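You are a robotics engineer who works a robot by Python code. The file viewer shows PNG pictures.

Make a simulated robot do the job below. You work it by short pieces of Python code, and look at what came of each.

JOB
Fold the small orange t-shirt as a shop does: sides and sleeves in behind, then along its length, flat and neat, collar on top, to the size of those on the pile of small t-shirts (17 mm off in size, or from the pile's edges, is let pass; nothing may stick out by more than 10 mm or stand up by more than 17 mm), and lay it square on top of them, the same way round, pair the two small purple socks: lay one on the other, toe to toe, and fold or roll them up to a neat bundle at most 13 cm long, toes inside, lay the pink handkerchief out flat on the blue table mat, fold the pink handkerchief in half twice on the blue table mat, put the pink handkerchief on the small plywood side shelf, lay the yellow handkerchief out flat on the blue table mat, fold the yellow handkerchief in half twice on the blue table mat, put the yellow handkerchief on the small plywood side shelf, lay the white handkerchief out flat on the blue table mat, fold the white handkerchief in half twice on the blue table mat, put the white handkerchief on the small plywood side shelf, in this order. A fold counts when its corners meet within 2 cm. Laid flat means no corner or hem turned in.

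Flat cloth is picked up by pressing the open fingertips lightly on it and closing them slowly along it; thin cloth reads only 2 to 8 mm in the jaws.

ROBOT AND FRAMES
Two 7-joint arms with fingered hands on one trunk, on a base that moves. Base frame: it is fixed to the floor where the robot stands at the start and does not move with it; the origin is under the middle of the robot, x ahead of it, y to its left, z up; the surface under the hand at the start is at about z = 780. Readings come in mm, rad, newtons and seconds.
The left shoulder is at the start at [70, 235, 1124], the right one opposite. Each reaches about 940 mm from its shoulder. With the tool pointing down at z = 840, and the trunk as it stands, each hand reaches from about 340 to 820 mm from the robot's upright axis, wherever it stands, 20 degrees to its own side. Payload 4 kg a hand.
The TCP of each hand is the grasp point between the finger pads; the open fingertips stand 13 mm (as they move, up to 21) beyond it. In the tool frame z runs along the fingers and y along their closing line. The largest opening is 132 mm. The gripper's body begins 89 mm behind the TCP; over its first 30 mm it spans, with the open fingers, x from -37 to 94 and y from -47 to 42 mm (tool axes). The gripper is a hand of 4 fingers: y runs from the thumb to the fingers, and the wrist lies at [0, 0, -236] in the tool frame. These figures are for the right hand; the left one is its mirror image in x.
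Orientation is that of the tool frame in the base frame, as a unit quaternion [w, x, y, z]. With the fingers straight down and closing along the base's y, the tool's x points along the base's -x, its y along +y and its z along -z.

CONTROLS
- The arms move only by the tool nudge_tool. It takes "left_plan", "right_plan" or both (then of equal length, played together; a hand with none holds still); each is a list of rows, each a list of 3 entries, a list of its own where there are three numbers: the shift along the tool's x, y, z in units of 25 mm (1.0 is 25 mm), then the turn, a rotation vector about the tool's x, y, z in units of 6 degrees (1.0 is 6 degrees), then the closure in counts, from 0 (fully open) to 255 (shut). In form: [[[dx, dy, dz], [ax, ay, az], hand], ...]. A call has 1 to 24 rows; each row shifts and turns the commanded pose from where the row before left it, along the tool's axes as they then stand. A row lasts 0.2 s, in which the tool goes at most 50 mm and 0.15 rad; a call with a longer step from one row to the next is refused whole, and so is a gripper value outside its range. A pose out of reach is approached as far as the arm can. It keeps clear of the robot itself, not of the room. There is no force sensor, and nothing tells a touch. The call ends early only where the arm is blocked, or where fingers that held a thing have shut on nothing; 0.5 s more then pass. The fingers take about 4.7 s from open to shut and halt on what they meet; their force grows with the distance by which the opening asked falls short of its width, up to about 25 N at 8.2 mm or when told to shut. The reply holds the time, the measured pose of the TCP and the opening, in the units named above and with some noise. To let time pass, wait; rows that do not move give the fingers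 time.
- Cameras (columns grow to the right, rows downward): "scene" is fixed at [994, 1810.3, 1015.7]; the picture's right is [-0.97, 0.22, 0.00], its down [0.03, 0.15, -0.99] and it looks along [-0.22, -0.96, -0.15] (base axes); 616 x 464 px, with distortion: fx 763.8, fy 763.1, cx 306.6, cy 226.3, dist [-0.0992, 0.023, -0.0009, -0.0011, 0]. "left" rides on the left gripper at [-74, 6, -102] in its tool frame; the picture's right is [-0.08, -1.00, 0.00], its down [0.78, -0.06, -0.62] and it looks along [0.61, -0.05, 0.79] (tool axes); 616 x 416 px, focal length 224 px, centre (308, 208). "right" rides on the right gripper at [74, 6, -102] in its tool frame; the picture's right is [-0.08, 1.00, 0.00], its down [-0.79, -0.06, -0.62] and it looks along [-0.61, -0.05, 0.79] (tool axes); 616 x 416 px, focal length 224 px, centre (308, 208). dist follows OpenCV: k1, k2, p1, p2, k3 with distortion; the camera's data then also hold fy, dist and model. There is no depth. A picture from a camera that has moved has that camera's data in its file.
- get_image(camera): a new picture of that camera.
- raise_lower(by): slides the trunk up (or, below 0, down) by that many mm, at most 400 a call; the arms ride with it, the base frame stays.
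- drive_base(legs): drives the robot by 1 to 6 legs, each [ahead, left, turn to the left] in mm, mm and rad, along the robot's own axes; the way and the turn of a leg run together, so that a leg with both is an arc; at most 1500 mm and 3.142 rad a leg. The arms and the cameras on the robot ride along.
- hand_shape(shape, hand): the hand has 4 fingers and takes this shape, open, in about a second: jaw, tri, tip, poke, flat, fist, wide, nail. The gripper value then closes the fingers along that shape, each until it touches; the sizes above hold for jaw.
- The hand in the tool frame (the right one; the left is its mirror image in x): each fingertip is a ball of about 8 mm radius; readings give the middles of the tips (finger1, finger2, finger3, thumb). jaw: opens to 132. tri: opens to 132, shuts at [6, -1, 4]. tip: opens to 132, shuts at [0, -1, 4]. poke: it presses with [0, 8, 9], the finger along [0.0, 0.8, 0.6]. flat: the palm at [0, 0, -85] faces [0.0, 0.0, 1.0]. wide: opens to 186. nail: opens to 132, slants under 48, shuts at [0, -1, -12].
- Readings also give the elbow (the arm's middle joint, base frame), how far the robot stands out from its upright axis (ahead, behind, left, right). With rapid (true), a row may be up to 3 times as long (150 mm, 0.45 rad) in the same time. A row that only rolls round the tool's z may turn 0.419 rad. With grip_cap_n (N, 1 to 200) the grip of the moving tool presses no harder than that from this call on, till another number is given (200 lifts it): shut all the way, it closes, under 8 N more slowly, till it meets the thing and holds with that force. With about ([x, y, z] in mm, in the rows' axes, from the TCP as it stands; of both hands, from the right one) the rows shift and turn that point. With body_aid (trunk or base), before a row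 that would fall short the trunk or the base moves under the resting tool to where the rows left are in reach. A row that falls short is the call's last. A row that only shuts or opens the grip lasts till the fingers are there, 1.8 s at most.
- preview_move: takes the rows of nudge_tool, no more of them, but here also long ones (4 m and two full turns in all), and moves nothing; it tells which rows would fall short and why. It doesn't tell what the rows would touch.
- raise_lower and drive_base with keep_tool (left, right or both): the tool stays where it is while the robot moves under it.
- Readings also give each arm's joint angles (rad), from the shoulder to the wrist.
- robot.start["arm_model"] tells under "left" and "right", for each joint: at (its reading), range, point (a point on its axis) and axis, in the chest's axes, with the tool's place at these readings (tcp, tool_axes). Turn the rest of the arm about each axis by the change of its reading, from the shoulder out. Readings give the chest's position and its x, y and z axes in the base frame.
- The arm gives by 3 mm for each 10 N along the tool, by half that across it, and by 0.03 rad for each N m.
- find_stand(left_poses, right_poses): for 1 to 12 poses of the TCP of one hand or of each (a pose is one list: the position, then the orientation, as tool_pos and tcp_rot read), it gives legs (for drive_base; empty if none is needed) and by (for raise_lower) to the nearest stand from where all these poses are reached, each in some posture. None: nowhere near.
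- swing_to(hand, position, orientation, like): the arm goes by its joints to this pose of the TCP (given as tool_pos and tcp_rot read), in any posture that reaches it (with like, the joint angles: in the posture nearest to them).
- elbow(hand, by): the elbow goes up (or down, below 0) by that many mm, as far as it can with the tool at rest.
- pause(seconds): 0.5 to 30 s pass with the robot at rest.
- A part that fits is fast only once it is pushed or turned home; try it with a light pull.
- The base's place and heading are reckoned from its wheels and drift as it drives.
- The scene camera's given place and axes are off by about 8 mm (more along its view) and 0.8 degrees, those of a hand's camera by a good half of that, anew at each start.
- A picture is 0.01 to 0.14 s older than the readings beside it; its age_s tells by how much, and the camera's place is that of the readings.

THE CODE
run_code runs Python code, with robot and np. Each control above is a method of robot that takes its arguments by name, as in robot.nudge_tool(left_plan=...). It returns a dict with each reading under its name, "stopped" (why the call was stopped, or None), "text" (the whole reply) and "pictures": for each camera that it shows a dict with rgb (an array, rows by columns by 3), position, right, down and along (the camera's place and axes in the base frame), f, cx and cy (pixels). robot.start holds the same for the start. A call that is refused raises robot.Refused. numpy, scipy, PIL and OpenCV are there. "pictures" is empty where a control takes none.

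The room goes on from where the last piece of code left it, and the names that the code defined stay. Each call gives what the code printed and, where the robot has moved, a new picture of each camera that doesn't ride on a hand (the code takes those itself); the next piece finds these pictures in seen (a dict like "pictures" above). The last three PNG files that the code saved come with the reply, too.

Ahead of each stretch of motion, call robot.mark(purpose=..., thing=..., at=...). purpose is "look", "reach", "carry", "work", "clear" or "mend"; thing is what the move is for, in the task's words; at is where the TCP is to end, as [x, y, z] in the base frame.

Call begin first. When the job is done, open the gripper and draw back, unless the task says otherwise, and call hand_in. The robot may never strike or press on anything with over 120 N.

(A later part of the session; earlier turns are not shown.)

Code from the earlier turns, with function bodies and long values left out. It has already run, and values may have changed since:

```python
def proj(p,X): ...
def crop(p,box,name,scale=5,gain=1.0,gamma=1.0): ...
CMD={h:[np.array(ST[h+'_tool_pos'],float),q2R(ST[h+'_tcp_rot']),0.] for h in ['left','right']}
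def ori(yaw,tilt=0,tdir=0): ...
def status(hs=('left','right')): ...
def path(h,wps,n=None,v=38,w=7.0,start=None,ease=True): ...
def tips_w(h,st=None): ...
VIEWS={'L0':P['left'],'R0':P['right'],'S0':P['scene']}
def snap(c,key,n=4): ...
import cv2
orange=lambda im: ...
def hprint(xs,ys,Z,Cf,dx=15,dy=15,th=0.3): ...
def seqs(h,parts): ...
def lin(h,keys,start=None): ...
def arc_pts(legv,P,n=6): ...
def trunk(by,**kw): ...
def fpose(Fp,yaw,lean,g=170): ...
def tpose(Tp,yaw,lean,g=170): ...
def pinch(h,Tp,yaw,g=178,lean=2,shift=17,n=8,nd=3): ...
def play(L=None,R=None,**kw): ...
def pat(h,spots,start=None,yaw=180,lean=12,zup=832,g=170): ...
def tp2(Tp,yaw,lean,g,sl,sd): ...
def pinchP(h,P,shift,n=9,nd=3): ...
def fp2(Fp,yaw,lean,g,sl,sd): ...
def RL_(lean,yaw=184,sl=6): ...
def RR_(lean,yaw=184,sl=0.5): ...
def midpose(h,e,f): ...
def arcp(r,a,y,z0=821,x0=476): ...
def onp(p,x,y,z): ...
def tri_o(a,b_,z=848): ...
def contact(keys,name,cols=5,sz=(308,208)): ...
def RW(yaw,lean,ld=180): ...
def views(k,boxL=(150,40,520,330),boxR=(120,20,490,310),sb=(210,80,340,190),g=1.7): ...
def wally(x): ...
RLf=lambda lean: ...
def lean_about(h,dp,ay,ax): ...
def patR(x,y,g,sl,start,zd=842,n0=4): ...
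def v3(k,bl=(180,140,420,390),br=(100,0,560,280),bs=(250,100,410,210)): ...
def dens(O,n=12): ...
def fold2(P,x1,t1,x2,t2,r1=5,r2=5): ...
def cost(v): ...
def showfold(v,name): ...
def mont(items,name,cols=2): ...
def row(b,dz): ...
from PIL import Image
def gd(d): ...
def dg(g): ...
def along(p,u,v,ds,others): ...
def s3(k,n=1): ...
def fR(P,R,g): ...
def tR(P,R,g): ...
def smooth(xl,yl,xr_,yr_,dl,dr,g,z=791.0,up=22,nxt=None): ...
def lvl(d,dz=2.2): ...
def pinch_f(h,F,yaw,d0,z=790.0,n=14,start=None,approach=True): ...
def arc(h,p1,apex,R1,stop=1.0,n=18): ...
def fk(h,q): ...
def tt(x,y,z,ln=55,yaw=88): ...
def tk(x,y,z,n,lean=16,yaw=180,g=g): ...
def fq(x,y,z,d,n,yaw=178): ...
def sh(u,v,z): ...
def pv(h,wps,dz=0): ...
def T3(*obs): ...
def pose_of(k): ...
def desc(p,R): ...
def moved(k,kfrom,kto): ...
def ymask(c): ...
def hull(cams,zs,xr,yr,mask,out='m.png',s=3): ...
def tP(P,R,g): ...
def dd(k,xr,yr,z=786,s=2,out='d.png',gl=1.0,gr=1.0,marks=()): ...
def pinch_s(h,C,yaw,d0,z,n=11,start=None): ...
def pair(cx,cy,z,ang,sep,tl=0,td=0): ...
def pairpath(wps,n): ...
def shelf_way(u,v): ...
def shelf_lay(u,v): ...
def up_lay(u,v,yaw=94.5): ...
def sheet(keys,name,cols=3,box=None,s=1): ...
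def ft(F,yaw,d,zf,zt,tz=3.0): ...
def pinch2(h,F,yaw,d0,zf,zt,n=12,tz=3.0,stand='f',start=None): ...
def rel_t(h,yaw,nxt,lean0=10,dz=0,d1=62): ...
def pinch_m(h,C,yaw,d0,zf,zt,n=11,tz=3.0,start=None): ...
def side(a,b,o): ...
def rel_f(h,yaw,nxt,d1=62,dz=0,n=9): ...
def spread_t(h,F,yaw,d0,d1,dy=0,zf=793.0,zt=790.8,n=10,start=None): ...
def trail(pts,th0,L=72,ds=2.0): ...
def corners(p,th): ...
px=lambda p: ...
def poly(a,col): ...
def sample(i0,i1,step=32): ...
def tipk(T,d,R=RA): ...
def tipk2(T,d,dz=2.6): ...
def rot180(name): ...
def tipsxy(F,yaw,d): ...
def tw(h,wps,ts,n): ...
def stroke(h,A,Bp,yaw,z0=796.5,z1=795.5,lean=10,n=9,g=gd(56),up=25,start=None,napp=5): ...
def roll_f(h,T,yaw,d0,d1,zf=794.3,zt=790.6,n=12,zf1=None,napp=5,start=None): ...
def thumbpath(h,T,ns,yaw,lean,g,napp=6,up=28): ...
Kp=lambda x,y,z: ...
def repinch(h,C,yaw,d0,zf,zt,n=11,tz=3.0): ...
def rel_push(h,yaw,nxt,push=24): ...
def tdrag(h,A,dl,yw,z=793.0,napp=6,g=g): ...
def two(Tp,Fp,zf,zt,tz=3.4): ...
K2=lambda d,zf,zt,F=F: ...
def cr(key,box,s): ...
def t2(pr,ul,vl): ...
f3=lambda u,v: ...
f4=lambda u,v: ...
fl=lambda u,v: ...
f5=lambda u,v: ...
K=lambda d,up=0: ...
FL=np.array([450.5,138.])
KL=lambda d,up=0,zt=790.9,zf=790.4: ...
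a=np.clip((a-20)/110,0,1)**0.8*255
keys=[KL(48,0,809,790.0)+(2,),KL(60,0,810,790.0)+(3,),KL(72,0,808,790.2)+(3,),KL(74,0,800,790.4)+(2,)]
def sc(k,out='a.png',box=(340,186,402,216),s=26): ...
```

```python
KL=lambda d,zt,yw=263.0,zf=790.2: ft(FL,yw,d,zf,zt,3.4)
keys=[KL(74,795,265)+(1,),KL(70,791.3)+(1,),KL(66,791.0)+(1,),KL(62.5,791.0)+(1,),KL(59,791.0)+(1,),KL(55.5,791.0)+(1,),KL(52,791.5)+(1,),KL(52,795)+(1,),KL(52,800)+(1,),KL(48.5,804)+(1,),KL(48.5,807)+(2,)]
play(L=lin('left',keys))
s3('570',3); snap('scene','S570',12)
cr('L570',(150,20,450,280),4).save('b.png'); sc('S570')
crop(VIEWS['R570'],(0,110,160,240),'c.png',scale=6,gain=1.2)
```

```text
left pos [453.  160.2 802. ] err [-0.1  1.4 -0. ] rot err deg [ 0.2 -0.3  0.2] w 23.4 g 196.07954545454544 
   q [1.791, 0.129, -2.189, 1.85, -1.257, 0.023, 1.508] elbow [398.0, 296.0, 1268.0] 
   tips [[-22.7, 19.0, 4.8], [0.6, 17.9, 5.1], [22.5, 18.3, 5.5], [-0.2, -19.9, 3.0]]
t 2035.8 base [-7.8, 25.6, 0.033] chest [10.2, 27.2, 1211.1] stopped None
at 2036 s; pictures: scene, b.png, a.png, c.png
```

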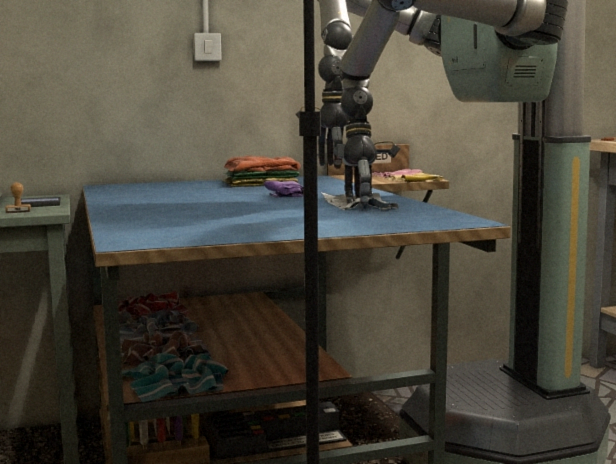

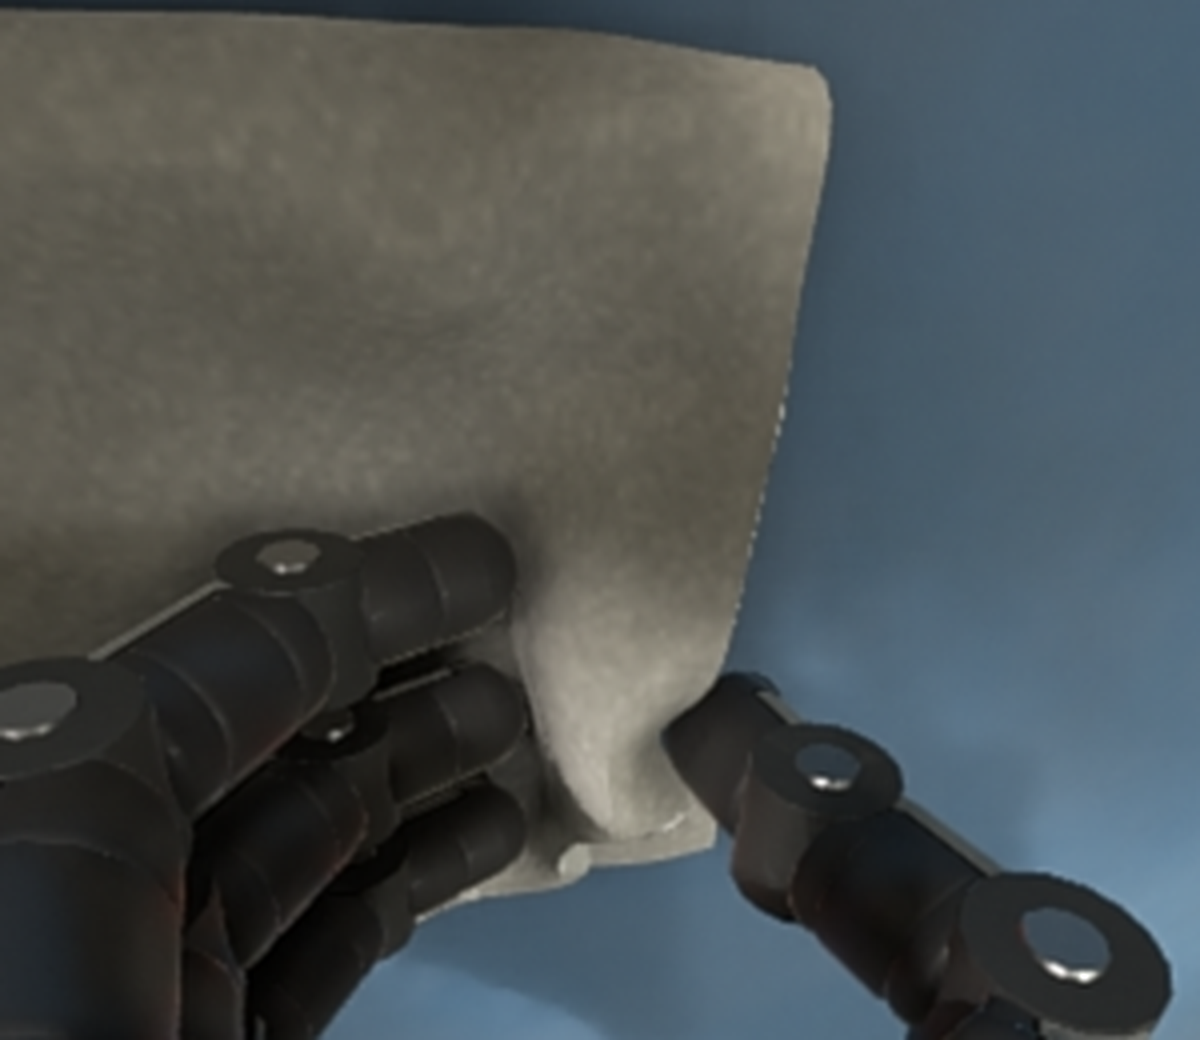

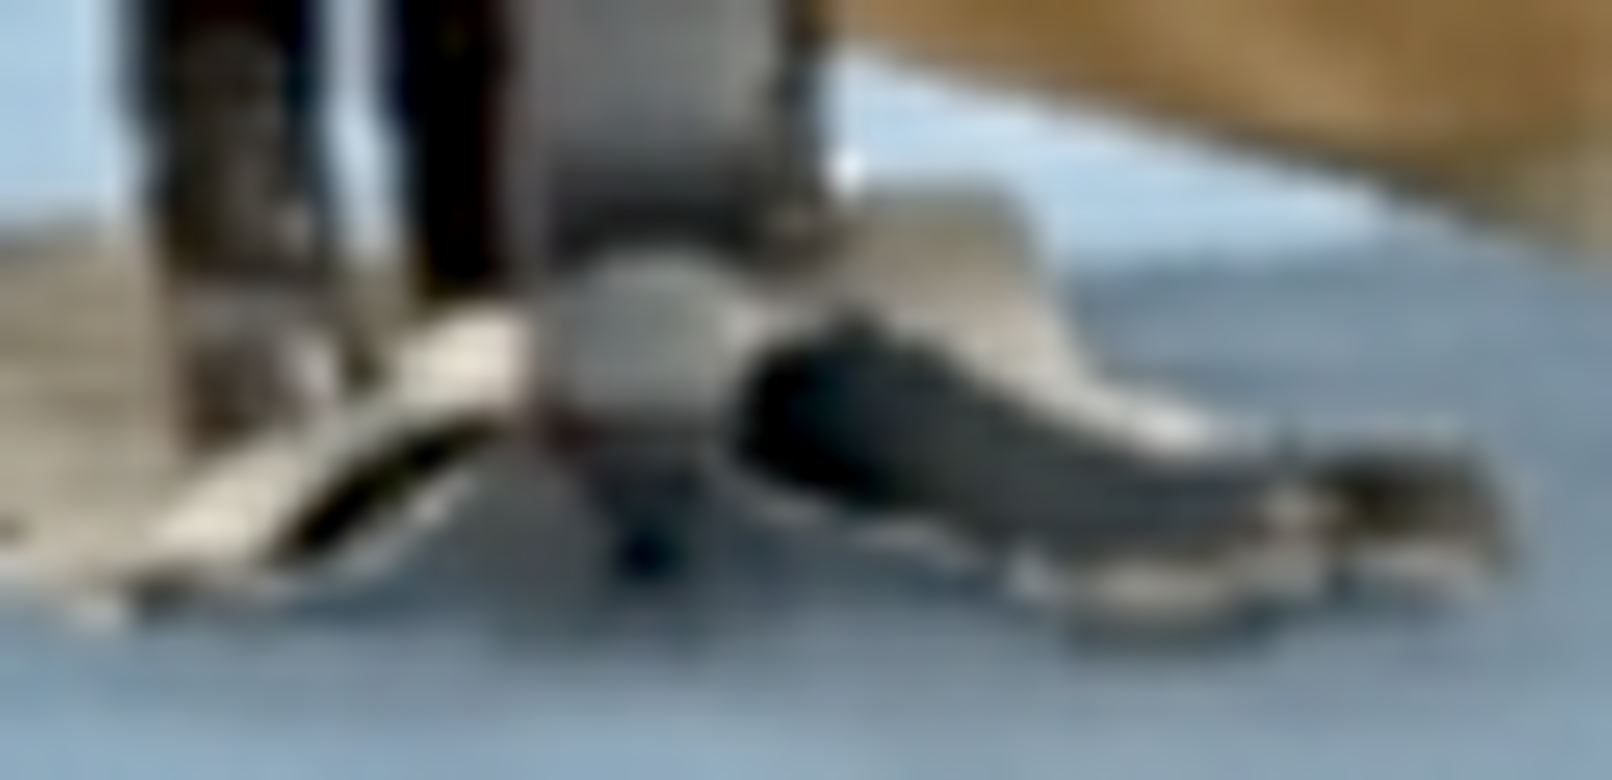

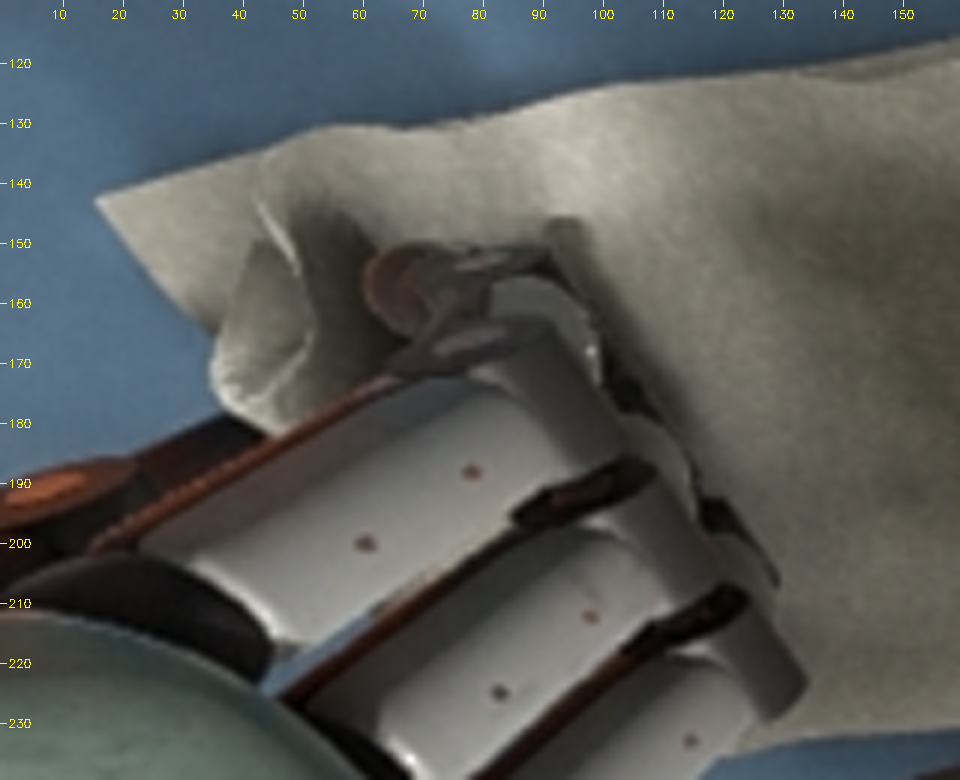

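```python
def fl(g,lean,yw=263.0,zf=790.0,F=FL): return fpose((F[0],F[1],zf),yw,lean,g)
g_=CMD['left'][2]
keys=[fl(g_,27)+(2,),fl(g_,33)+(2,),fl(g_,33)+(2,)]
play(L=lin('left',keys)); snap('scene','S571a',8); sc('S571a','c.png',s=18)
keys=[fl(gd(56),28)+(3,),fl(gd(72),20)+(3,),KL(84,806)+(3,)]
play(L=lin('left',keys))
s3('571',3); snap('scene','S571',12)
cr('L571',(150,20,450,280),4).save('b.png'); sc('S571')
```

```text
left hand would fall short: row 4 (row 4: the arm would meet the other arm; short by 1.0 mm and 0.052 rad; the last pose is in reach with the trunk moved by 150.0 mm; with body_aid the robot looks for a place from which the rows are in reach)
Traceback (most recent call last):
  File "code742", line 4, in <module>
    play(L=lin('left',keys)); snap('scene','S571a',8); sc('S571a','c.png',s=18)
    ~~~~^^^^^^^^^^^^^^^^^^^^
  File "code184", line 12, in play
    return _play0(L=O.get('left'),R=O.get('right'),**kw)
  File "code12", line 16, in play
    raise RuntimeError('not run: preview fails at chunk %d'%i)
RuntimeError: not run: preview fails at chunk 0
at 2036 s; pictures: scene
```

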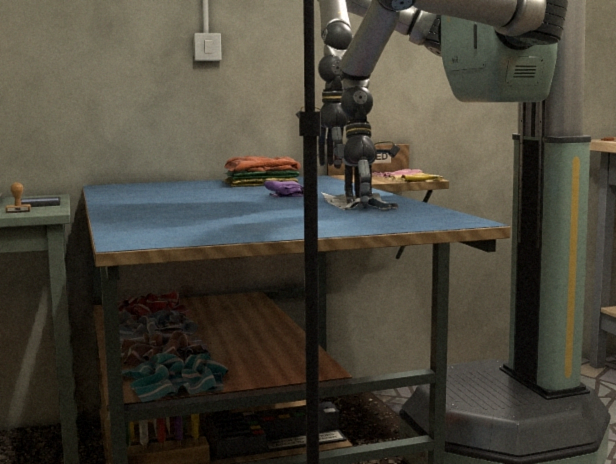

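```python
sR=path('right',[(np.array([452,-150,885.]),ori(264),gd(100))],n=4)
play(R=sR,quiet=True)
keys=[fl(g_,27)+(2,),fl(g_,33)+(2,),fl(g_,33)+(2,)]
play(L=lin('left',keys)); snap('scene','S571a',8); sc('S571a','c.png',s=18)
keys=[fl(gd(56),28)+(3,),fl(gd(72),20)+(3,),KL(84,806)+(3,)]
play(L=lin('left',keys))
s3('571',3); snap('scene','S571',12)
cr('L571',(150,20,450,280),4).save('b.png'); sc('S571')
```

```text
left pos [453.  155.9 806.3] err [ 0.4  1.  -0.7] rot err deg [ 0.  -0.2  0. ] w 23.1 g 196.07954545454544 
   q [1.817, -0.187, -2.325, 1.698, -1.339, 0.18, 1.602] elbow [389.9, 188.9, 1270.9] 
   tips [[-23.1, 20.1, 4.5], [0.6, 17.9, 5.1], [22.5, 18.3, 5.5], [-0.2, -19.9, 3.0]]
t 2038.5 base [-7.7, 25.6, 0.033] chest [10.1, 26.3, 1210.9] stopped None
left pos [456.  180.9 803.9] err [0.6 3.3 1.9] rot err deg [-0.1 -0.4  0.3] w 64.0 g 127.5 
   q [1.857, 0.283, -2.257, 1.937, -1.08, 0.014, 1.421] elbow [384.9, 350.0, 1287.0] 
   tips [[-23.3, 41.6, 5.8], [-0.1, 42.1, 5.1], [23.1, 43.0, 5.9], [-0.6, -41.4, 4.6]]
t 2040.8 base [-7.8, 25.7, 0.033] chest [9.5, 27.9, 1211.5] stopped None
at 2041 s; pictures: scene, c.png, b.png, a.png
```

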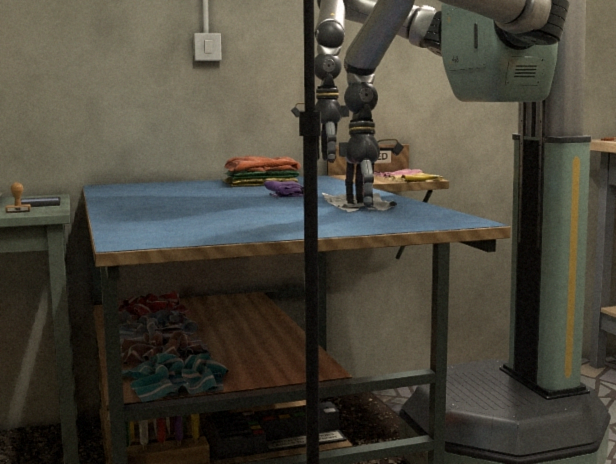

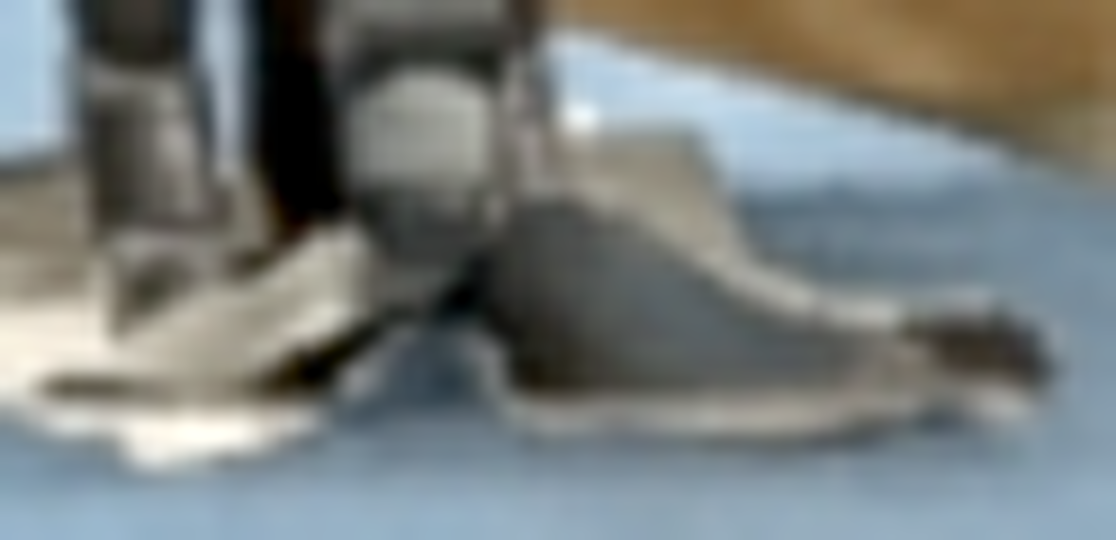

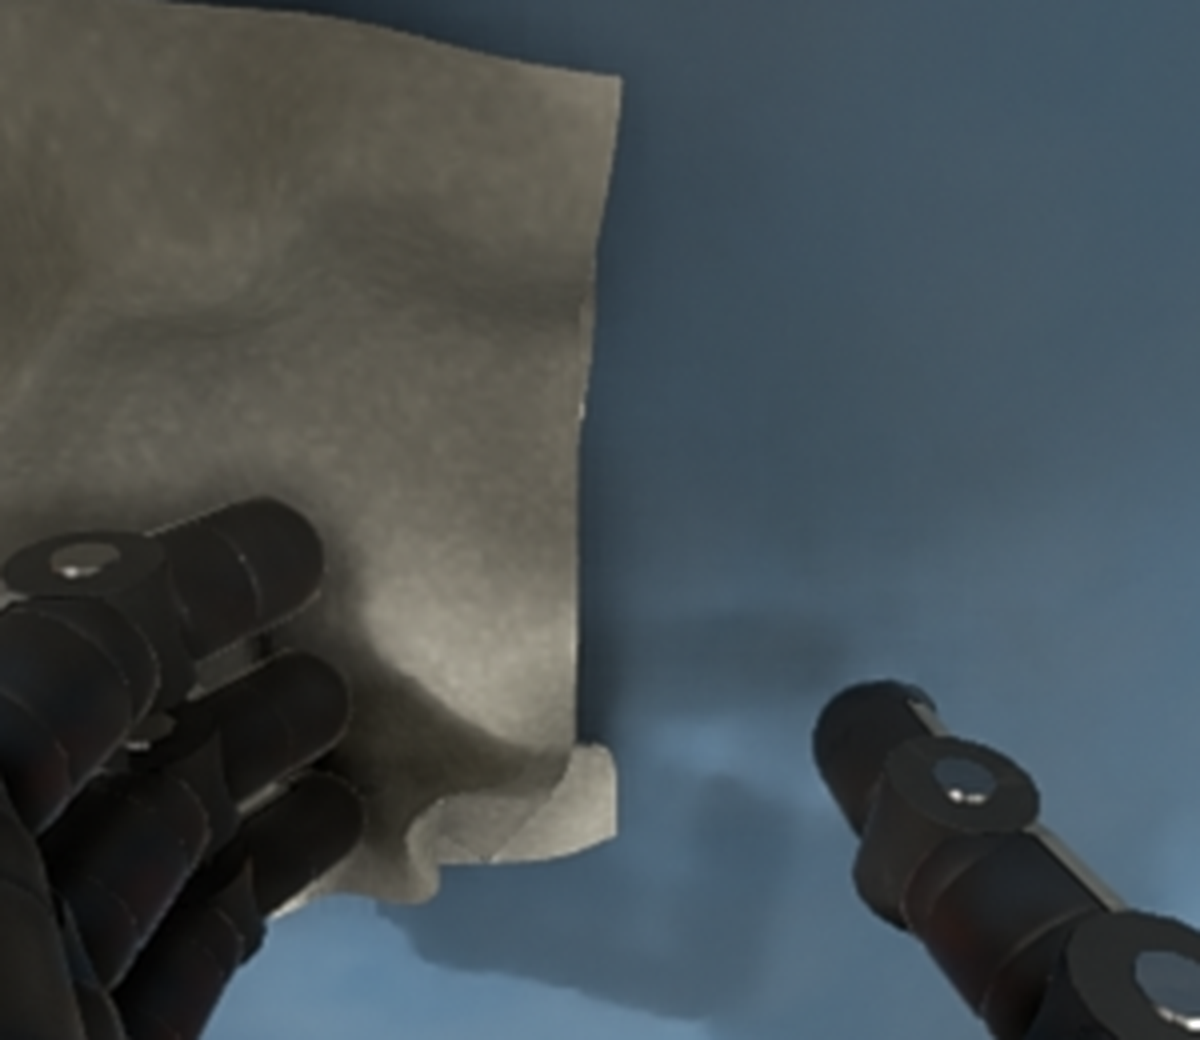

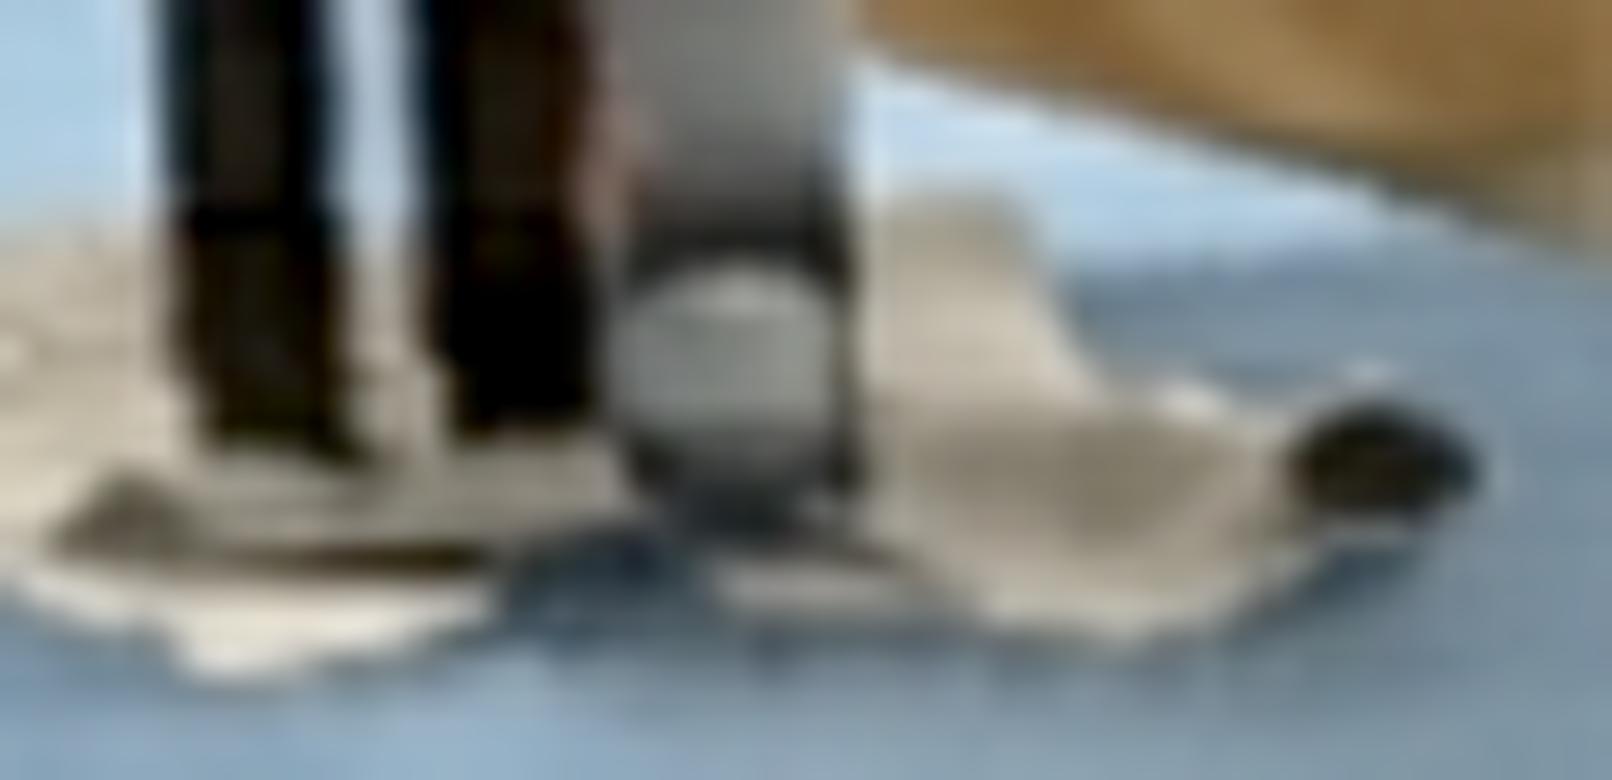

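```python
Tw=tips_w('left'); print(Tw); print(proj(VIEWS['S571'],np.array(Tw[3])))
YL=267.0
k1=tpose((460,216,800),YL,8,gd(92)); k2=tpose((460,212,791.3),YL,12,gd(96))
play(L=lin('left',[KL(84,809,263,797)+(1,),k1+(3,),k2+(3,)]))
s3('572',3); snap('scene','S572',12)
Tw=tips_w('left'); print(Tw[3],proj(VIEWS['S572'],np.array(Tw[3])))
cr('L572',(150,20,450,280),4).save('b.png'); sc('S572')
```

```text
[[428.3 143.8 791.1]
 [451.2 140.5 791.9]
 [474.2 137.1 791.1]
 [460.2 222.3 806.2]]
[380.7 204.3]
left pos [457.4 167.7 806.4] err [-0.1  2.5  1.3] rot err deg [ 0.4 -0.1  0.1] w 77.3 g 104.31818181818181 
   q [1.813, 0.602, -2.215, 1.986, -0.838, 0.044, 1.232] elbow [345.2, 451.1, 1264.0] 
   tips [[-23.0, 47.5, 5.0], [-0.4, 45.8, 5.7], [23.1, 46.1, 5.8], [0.5, -48.8, 3.5]]
t 2042.9 base [-7.8, 25.6, 0.033] chest [9.6, 27.8, 1211.5] stopped None
[460.3 214.7 793.2] [379.5 209.7]
at 2043 s; pictures: scene, b.png, a.png
```

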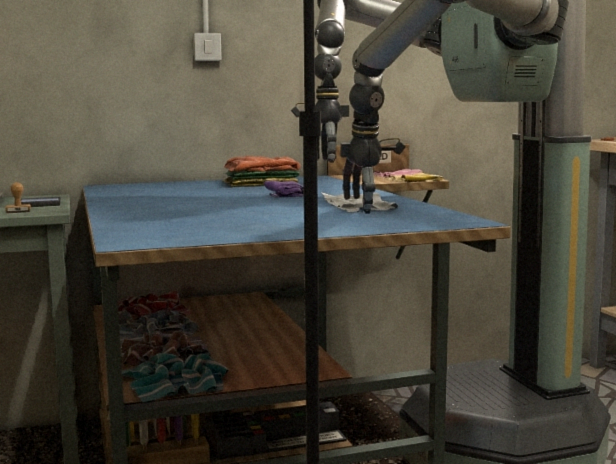

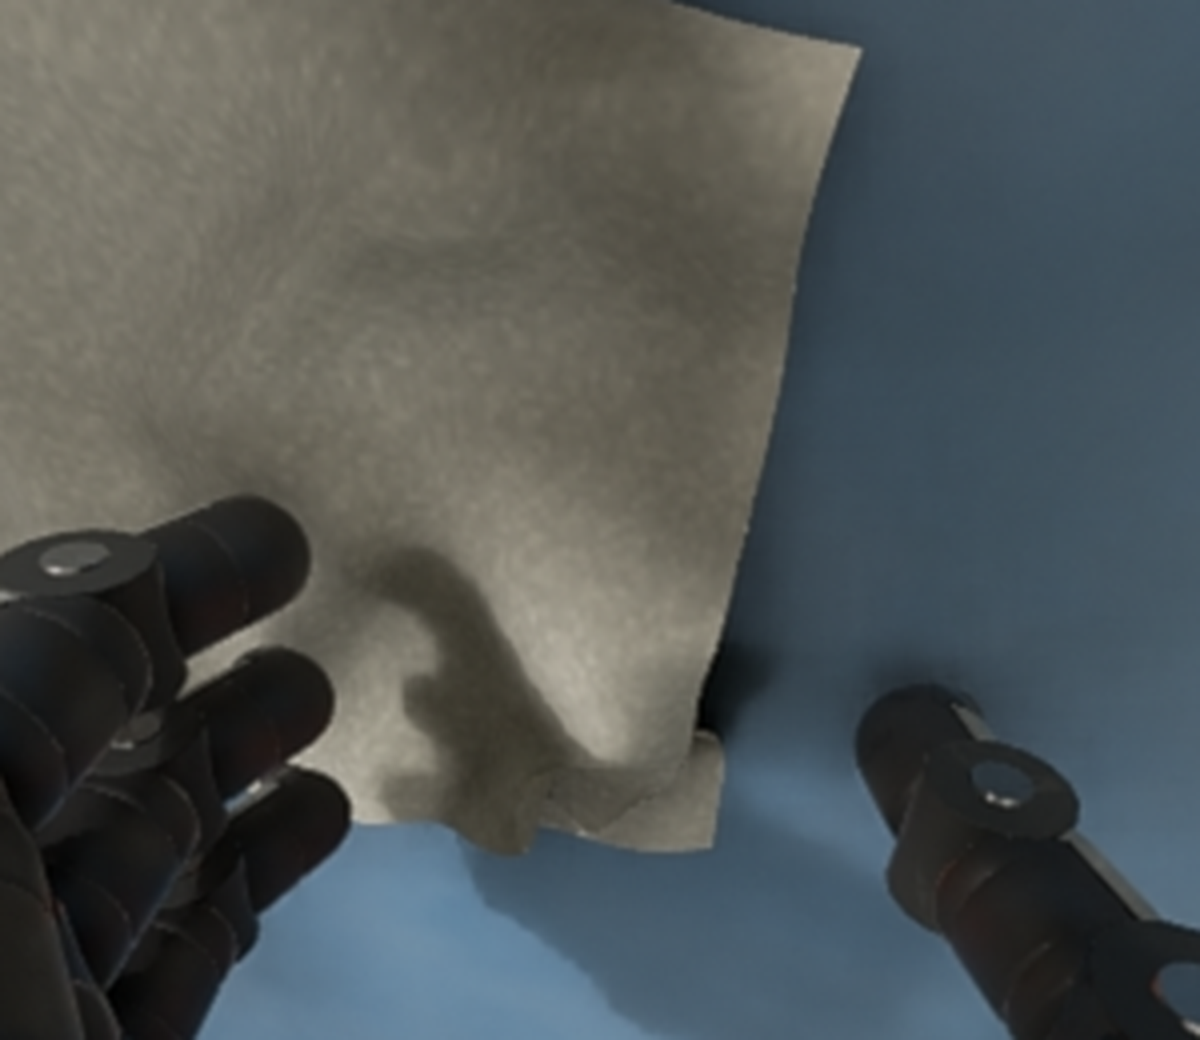

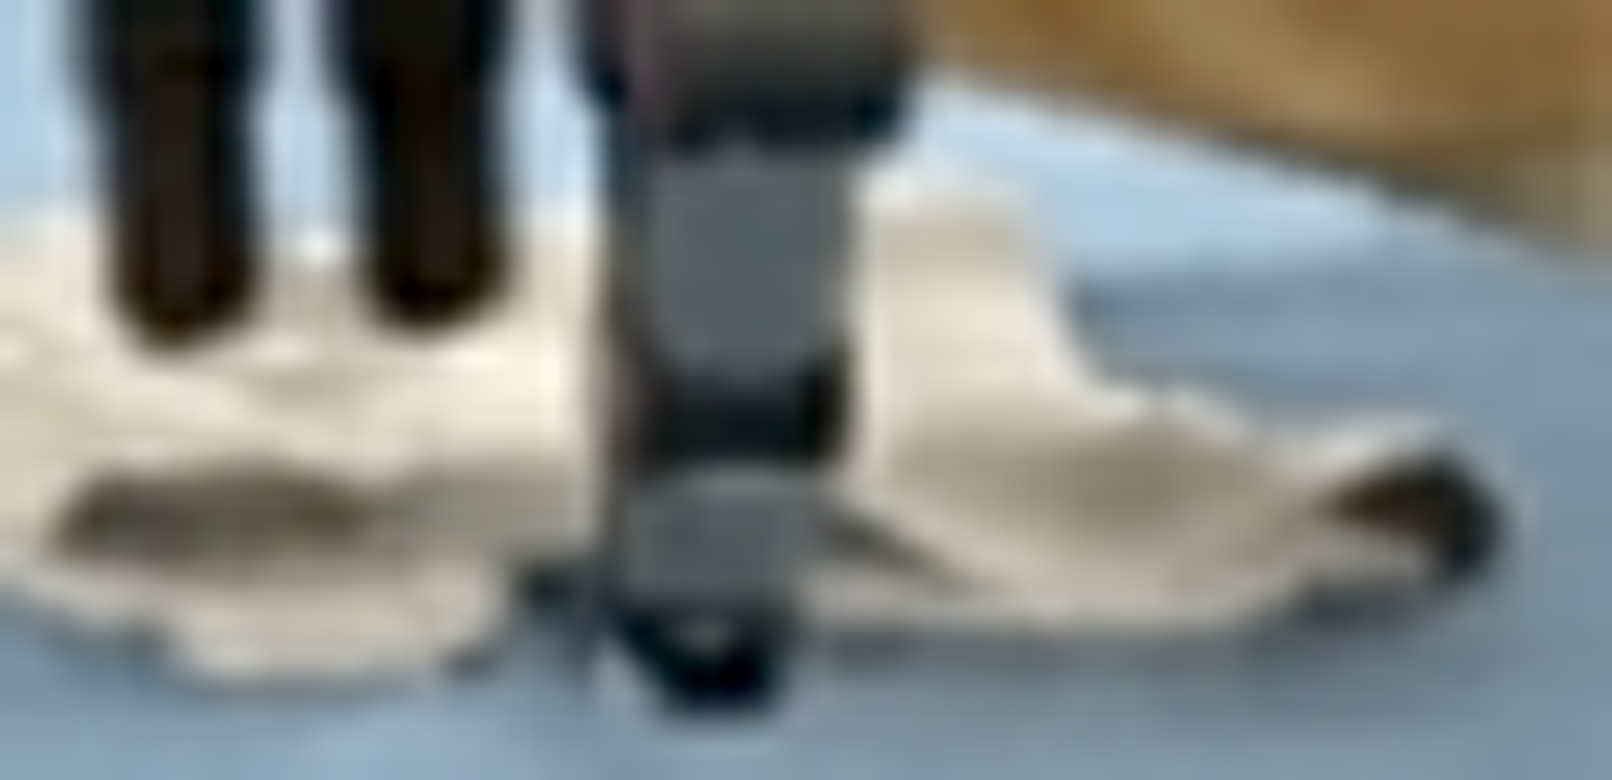

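```python
TP=lambda y,lean,d,z=792.2,x=459.5: tpose((x-(190-y)*0.03,y,z),YL,lean,gd(d))
keys=[TP(204,8,104)+(2,),TP(193,5,112)+(3,),TP(187,5,112)+(3,)]
n=14
keys+=[TP(187-16*i/n,5+26*i/n,112-66*i/n,792.2+0.8*i/n)+(1,) for i in range(1,n+1)]+[TP(171,31,46,793)+(1,)]
play(L=lin('left',keys))
s3('573',3); snap('scene','S573',12)
Tw=tips_w('left'); print(Tw)
cr('L573',(150,20,450,280),4).save('b.png'); sc('S573')
```

```text
left pos [457.6 155.  807.9] err [-0.4  2.3 -0.6] rot err deg [ 0.1  0.1 -0.2] w 24.5 g 200.9090909090909 
   q [1.691, 0.831, -2.164, 1.955, -0.616, 0.183, 0.997] elbow [301.0, 511.9, 1223.0] 
   tips [[-23.0, 18.8, 5.6], [0.4, 19.6, 3.3], [22.6, 19.9, 4.5], [0.2, -14.3, 0.1]]
t 2048.0 base [-7.7, 25.6, 0.033] chest [9.7, 27.8, 1211.6] stopped None
[[433.6 137.3 812.8]
 [457.  136.5 815.1]
 [479.1 134.4 814.2]
 [458.5 167.2 800.5]]
at 2048 s; pictures: scene, b.png, a.png
```

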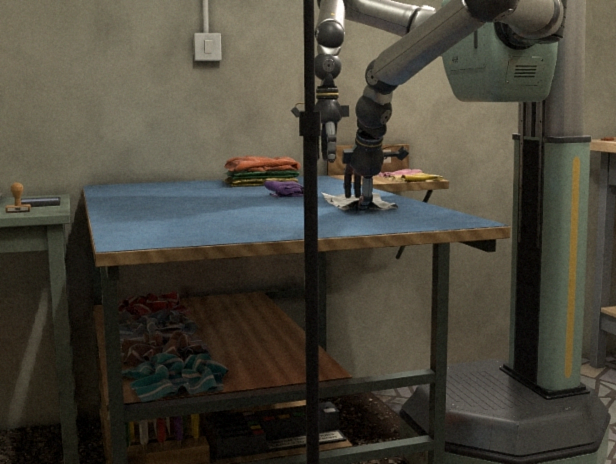

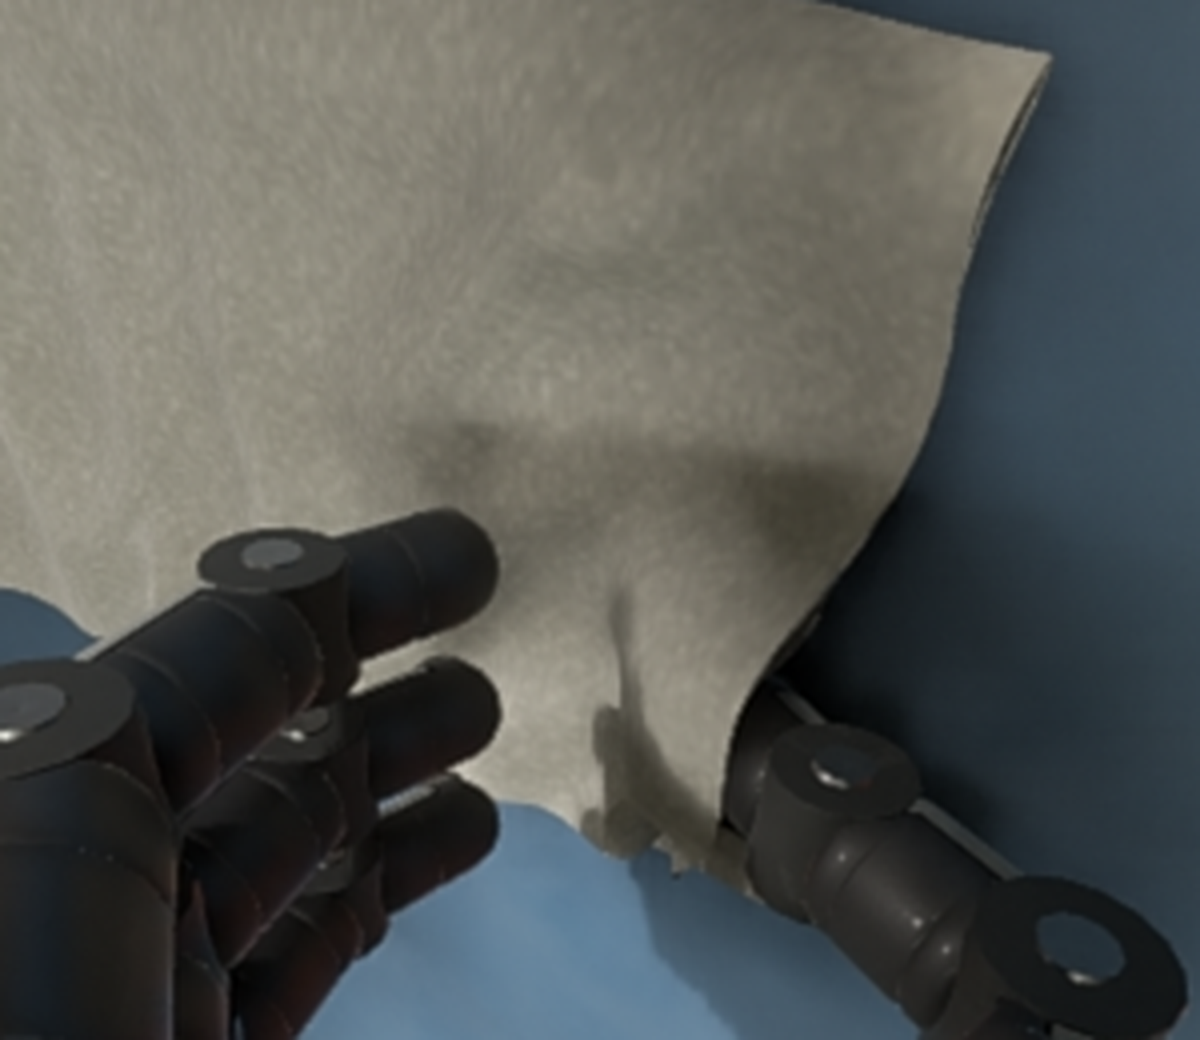

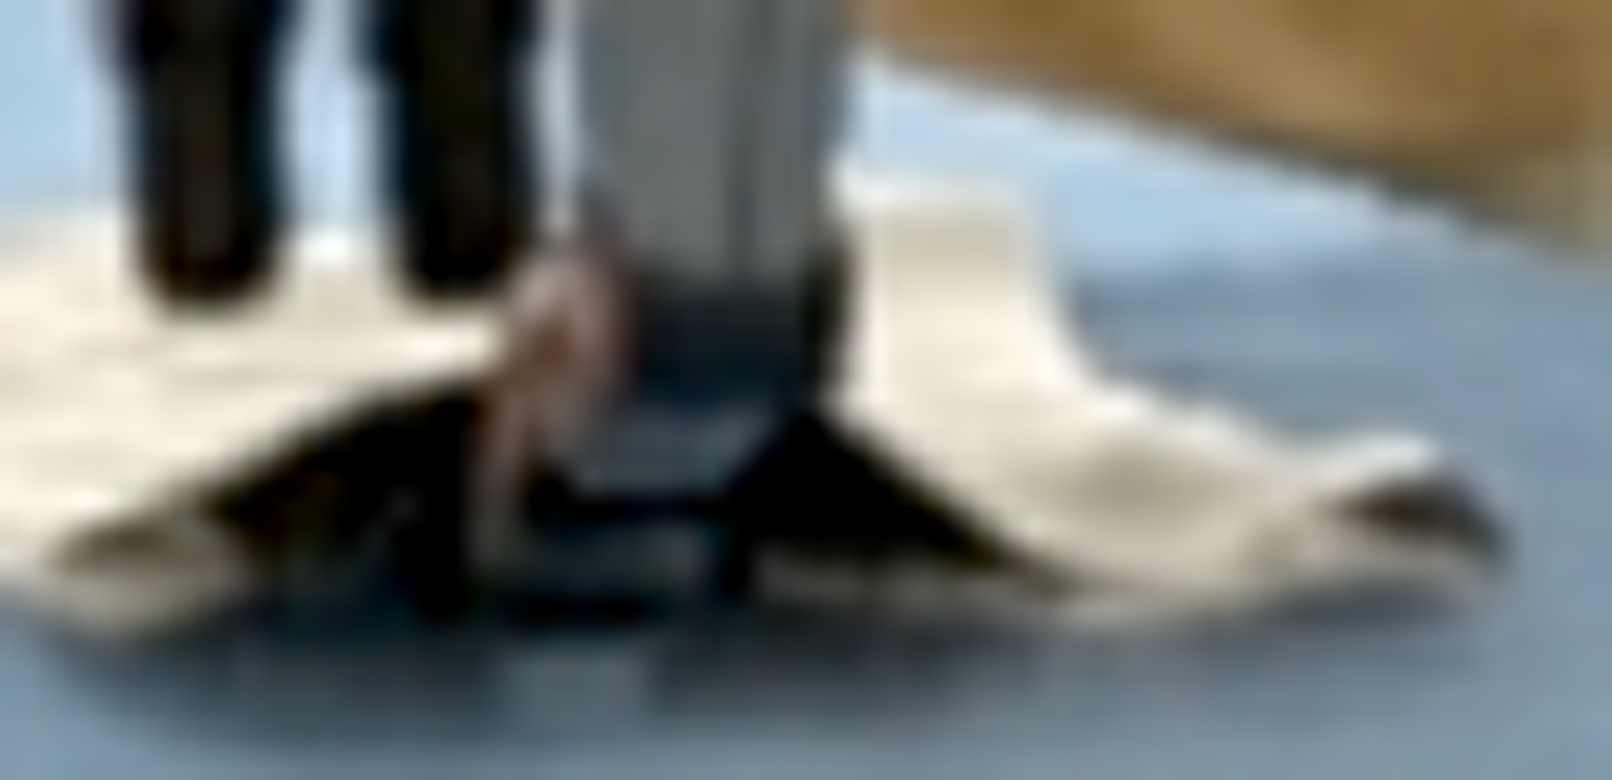

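```python
snap('scene','S573',24)
a=VIEWS['S573']['rgb'][194:216,340:390].astype(np.float32)
a=np.clip((a-0)/70,0,1)**0.7*255
Image.fromarray(cv2.resize(a.astype(np.uint8),None,fx=32,fy=32,interpolation=cv2.INTER_CUBIC)).save('a.png')
snap('left','L573',8)
crop(VIEWS['L573'],(290,140,400,260),'b.png',scale=10,gain=2.0,gamma=0.6)
snap('right','R573',8)
crop(VIEWS['R573'],(0,110,160,240),'c.png',scale=8,gain=1.3)
```

```text
at 2048 s; pictures: a.png, b.png, c.png
```

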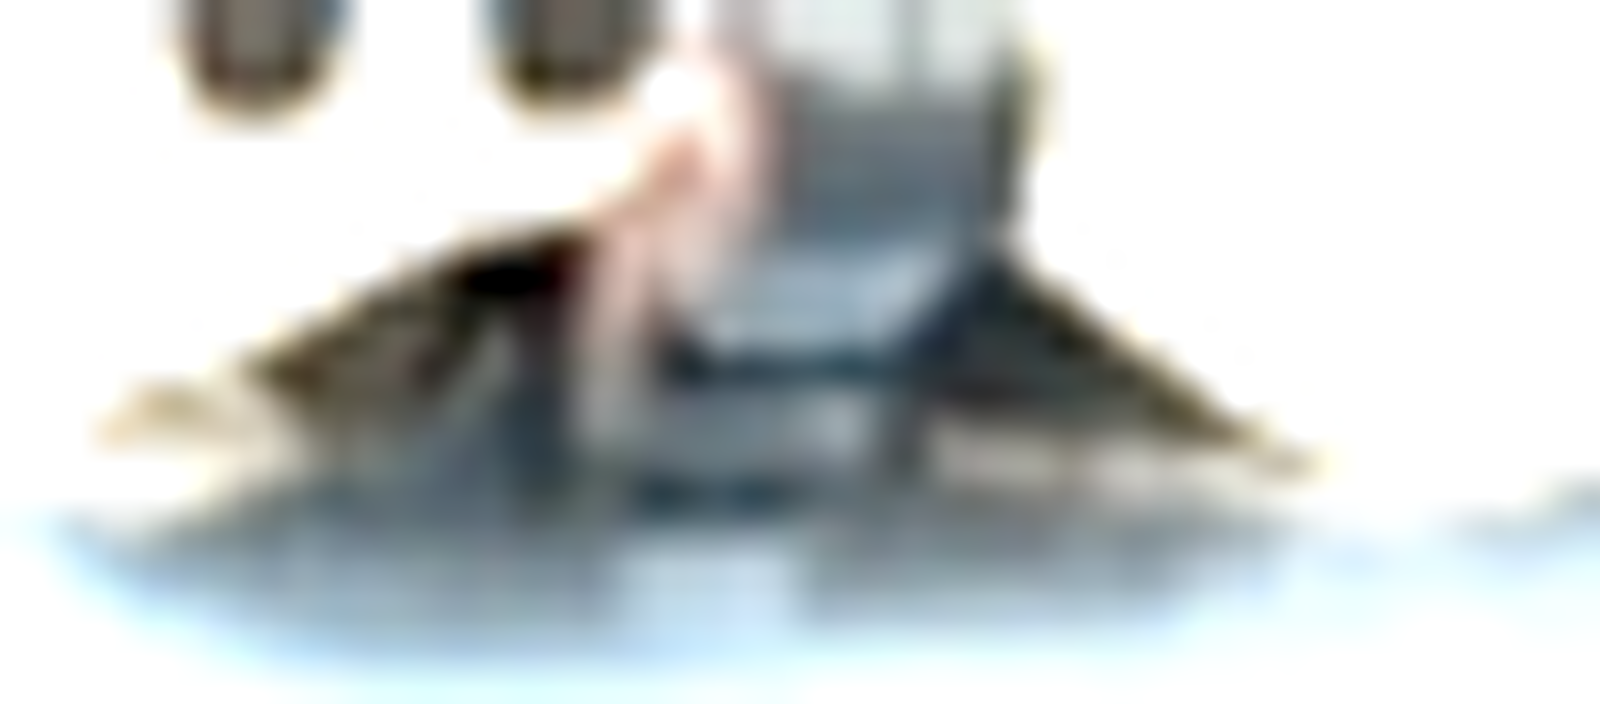

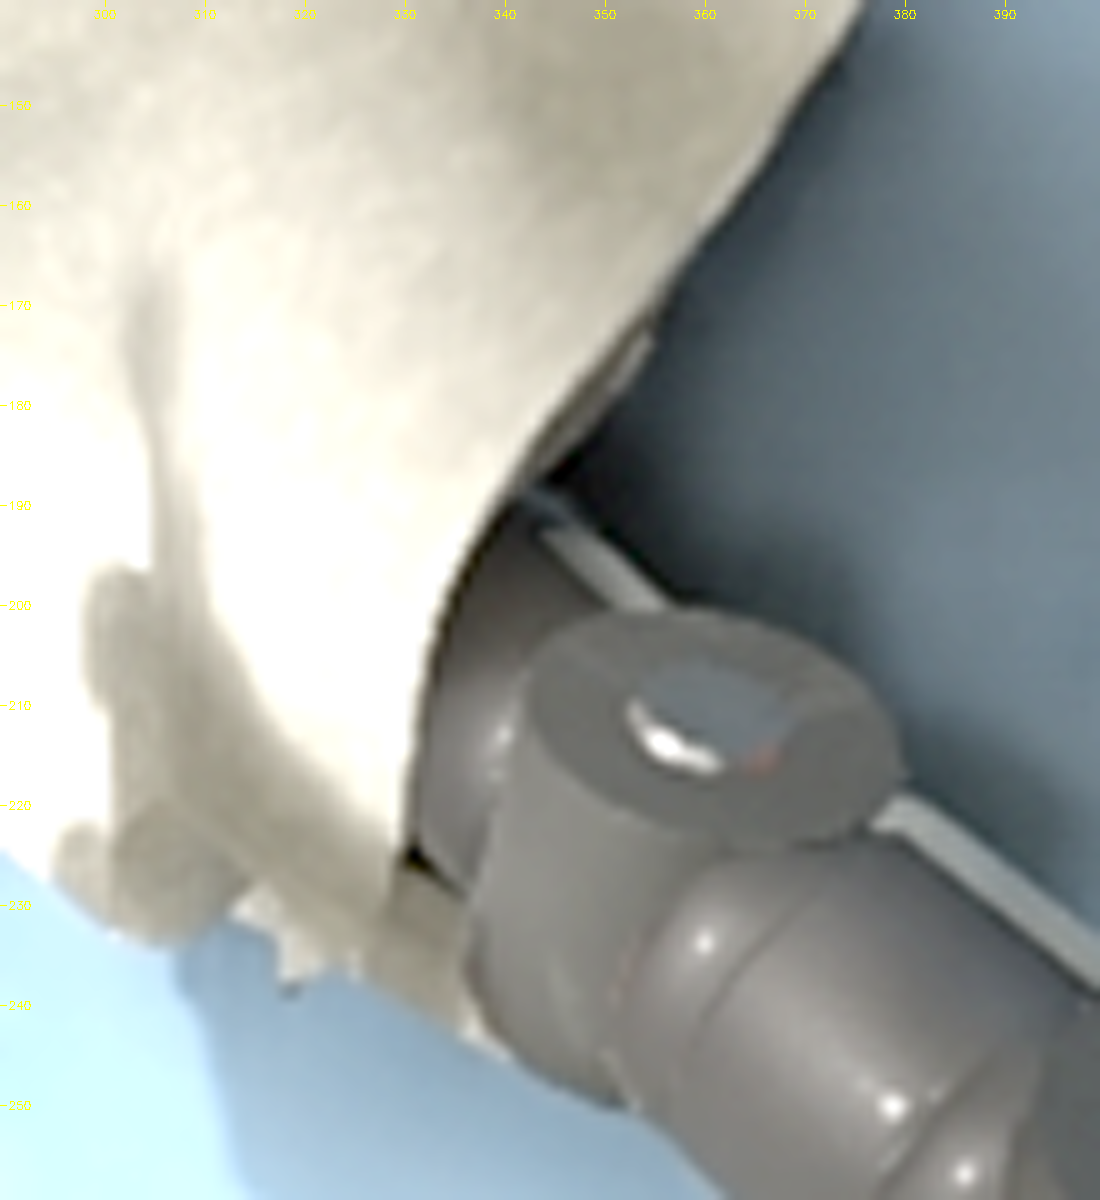

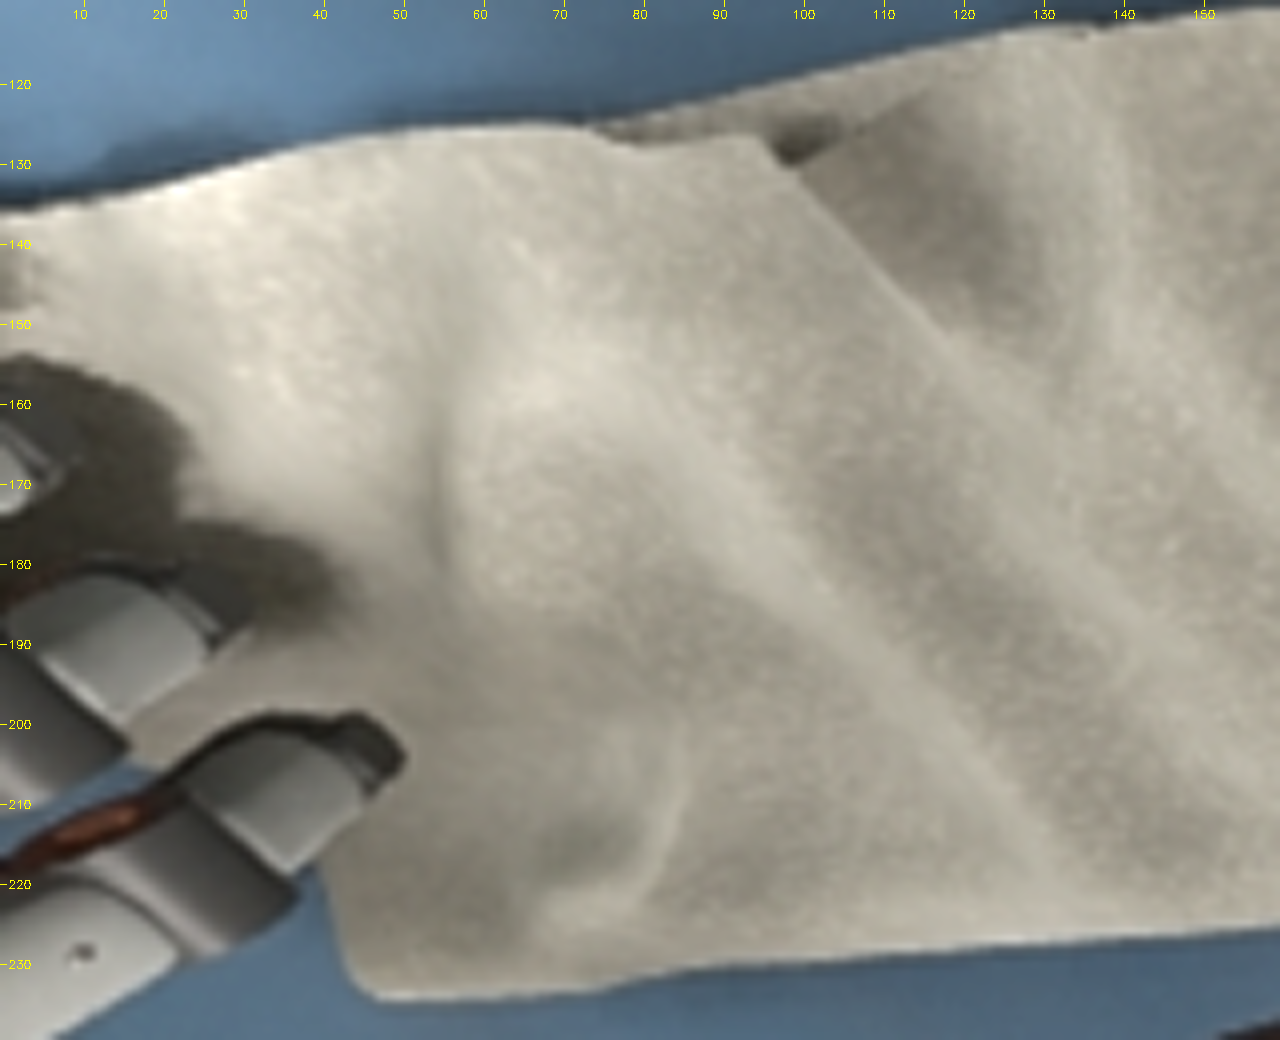

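```python
P0,R0,g0=CMD['left']
keys=[(P0+[-0.3,-7,2],R0,g0,2),(P0+[-0.7,-15,8],R0,g0,2),(P0+[-1,-20,16],R0,g0,2)]
play(L=lin('left',keys))
s3('574',3); snap('scene','S574',16)
cr('L574',(150,20,450,280),4).save('b.png'); sc('S574')
```

```text
left pos [456.6 134.4 823.9] err [-0.4  1.7 -0.6] rot err deg [ 0.1  0.1 -0.2] w 28.0 g 200.9090909090909 
   q [1.703, 0.801, -2.128, 1.984, -0.639, 0.168, 1.059] elbow [308.0, 504.1, 1229.0] 
   tips [[-22.5, 21.6, 5.1], [-0.1, 21.8, 4.7], [23.1, 22.2, 4.8], [0.7, -24.0, 2.9]]
t 2049.9 base [-7.8, 25.6, 0.033] chest [9.7, 27.7, 1211.6] stopped None
at 2050 s; pictures: scene, b.png, a.png
```

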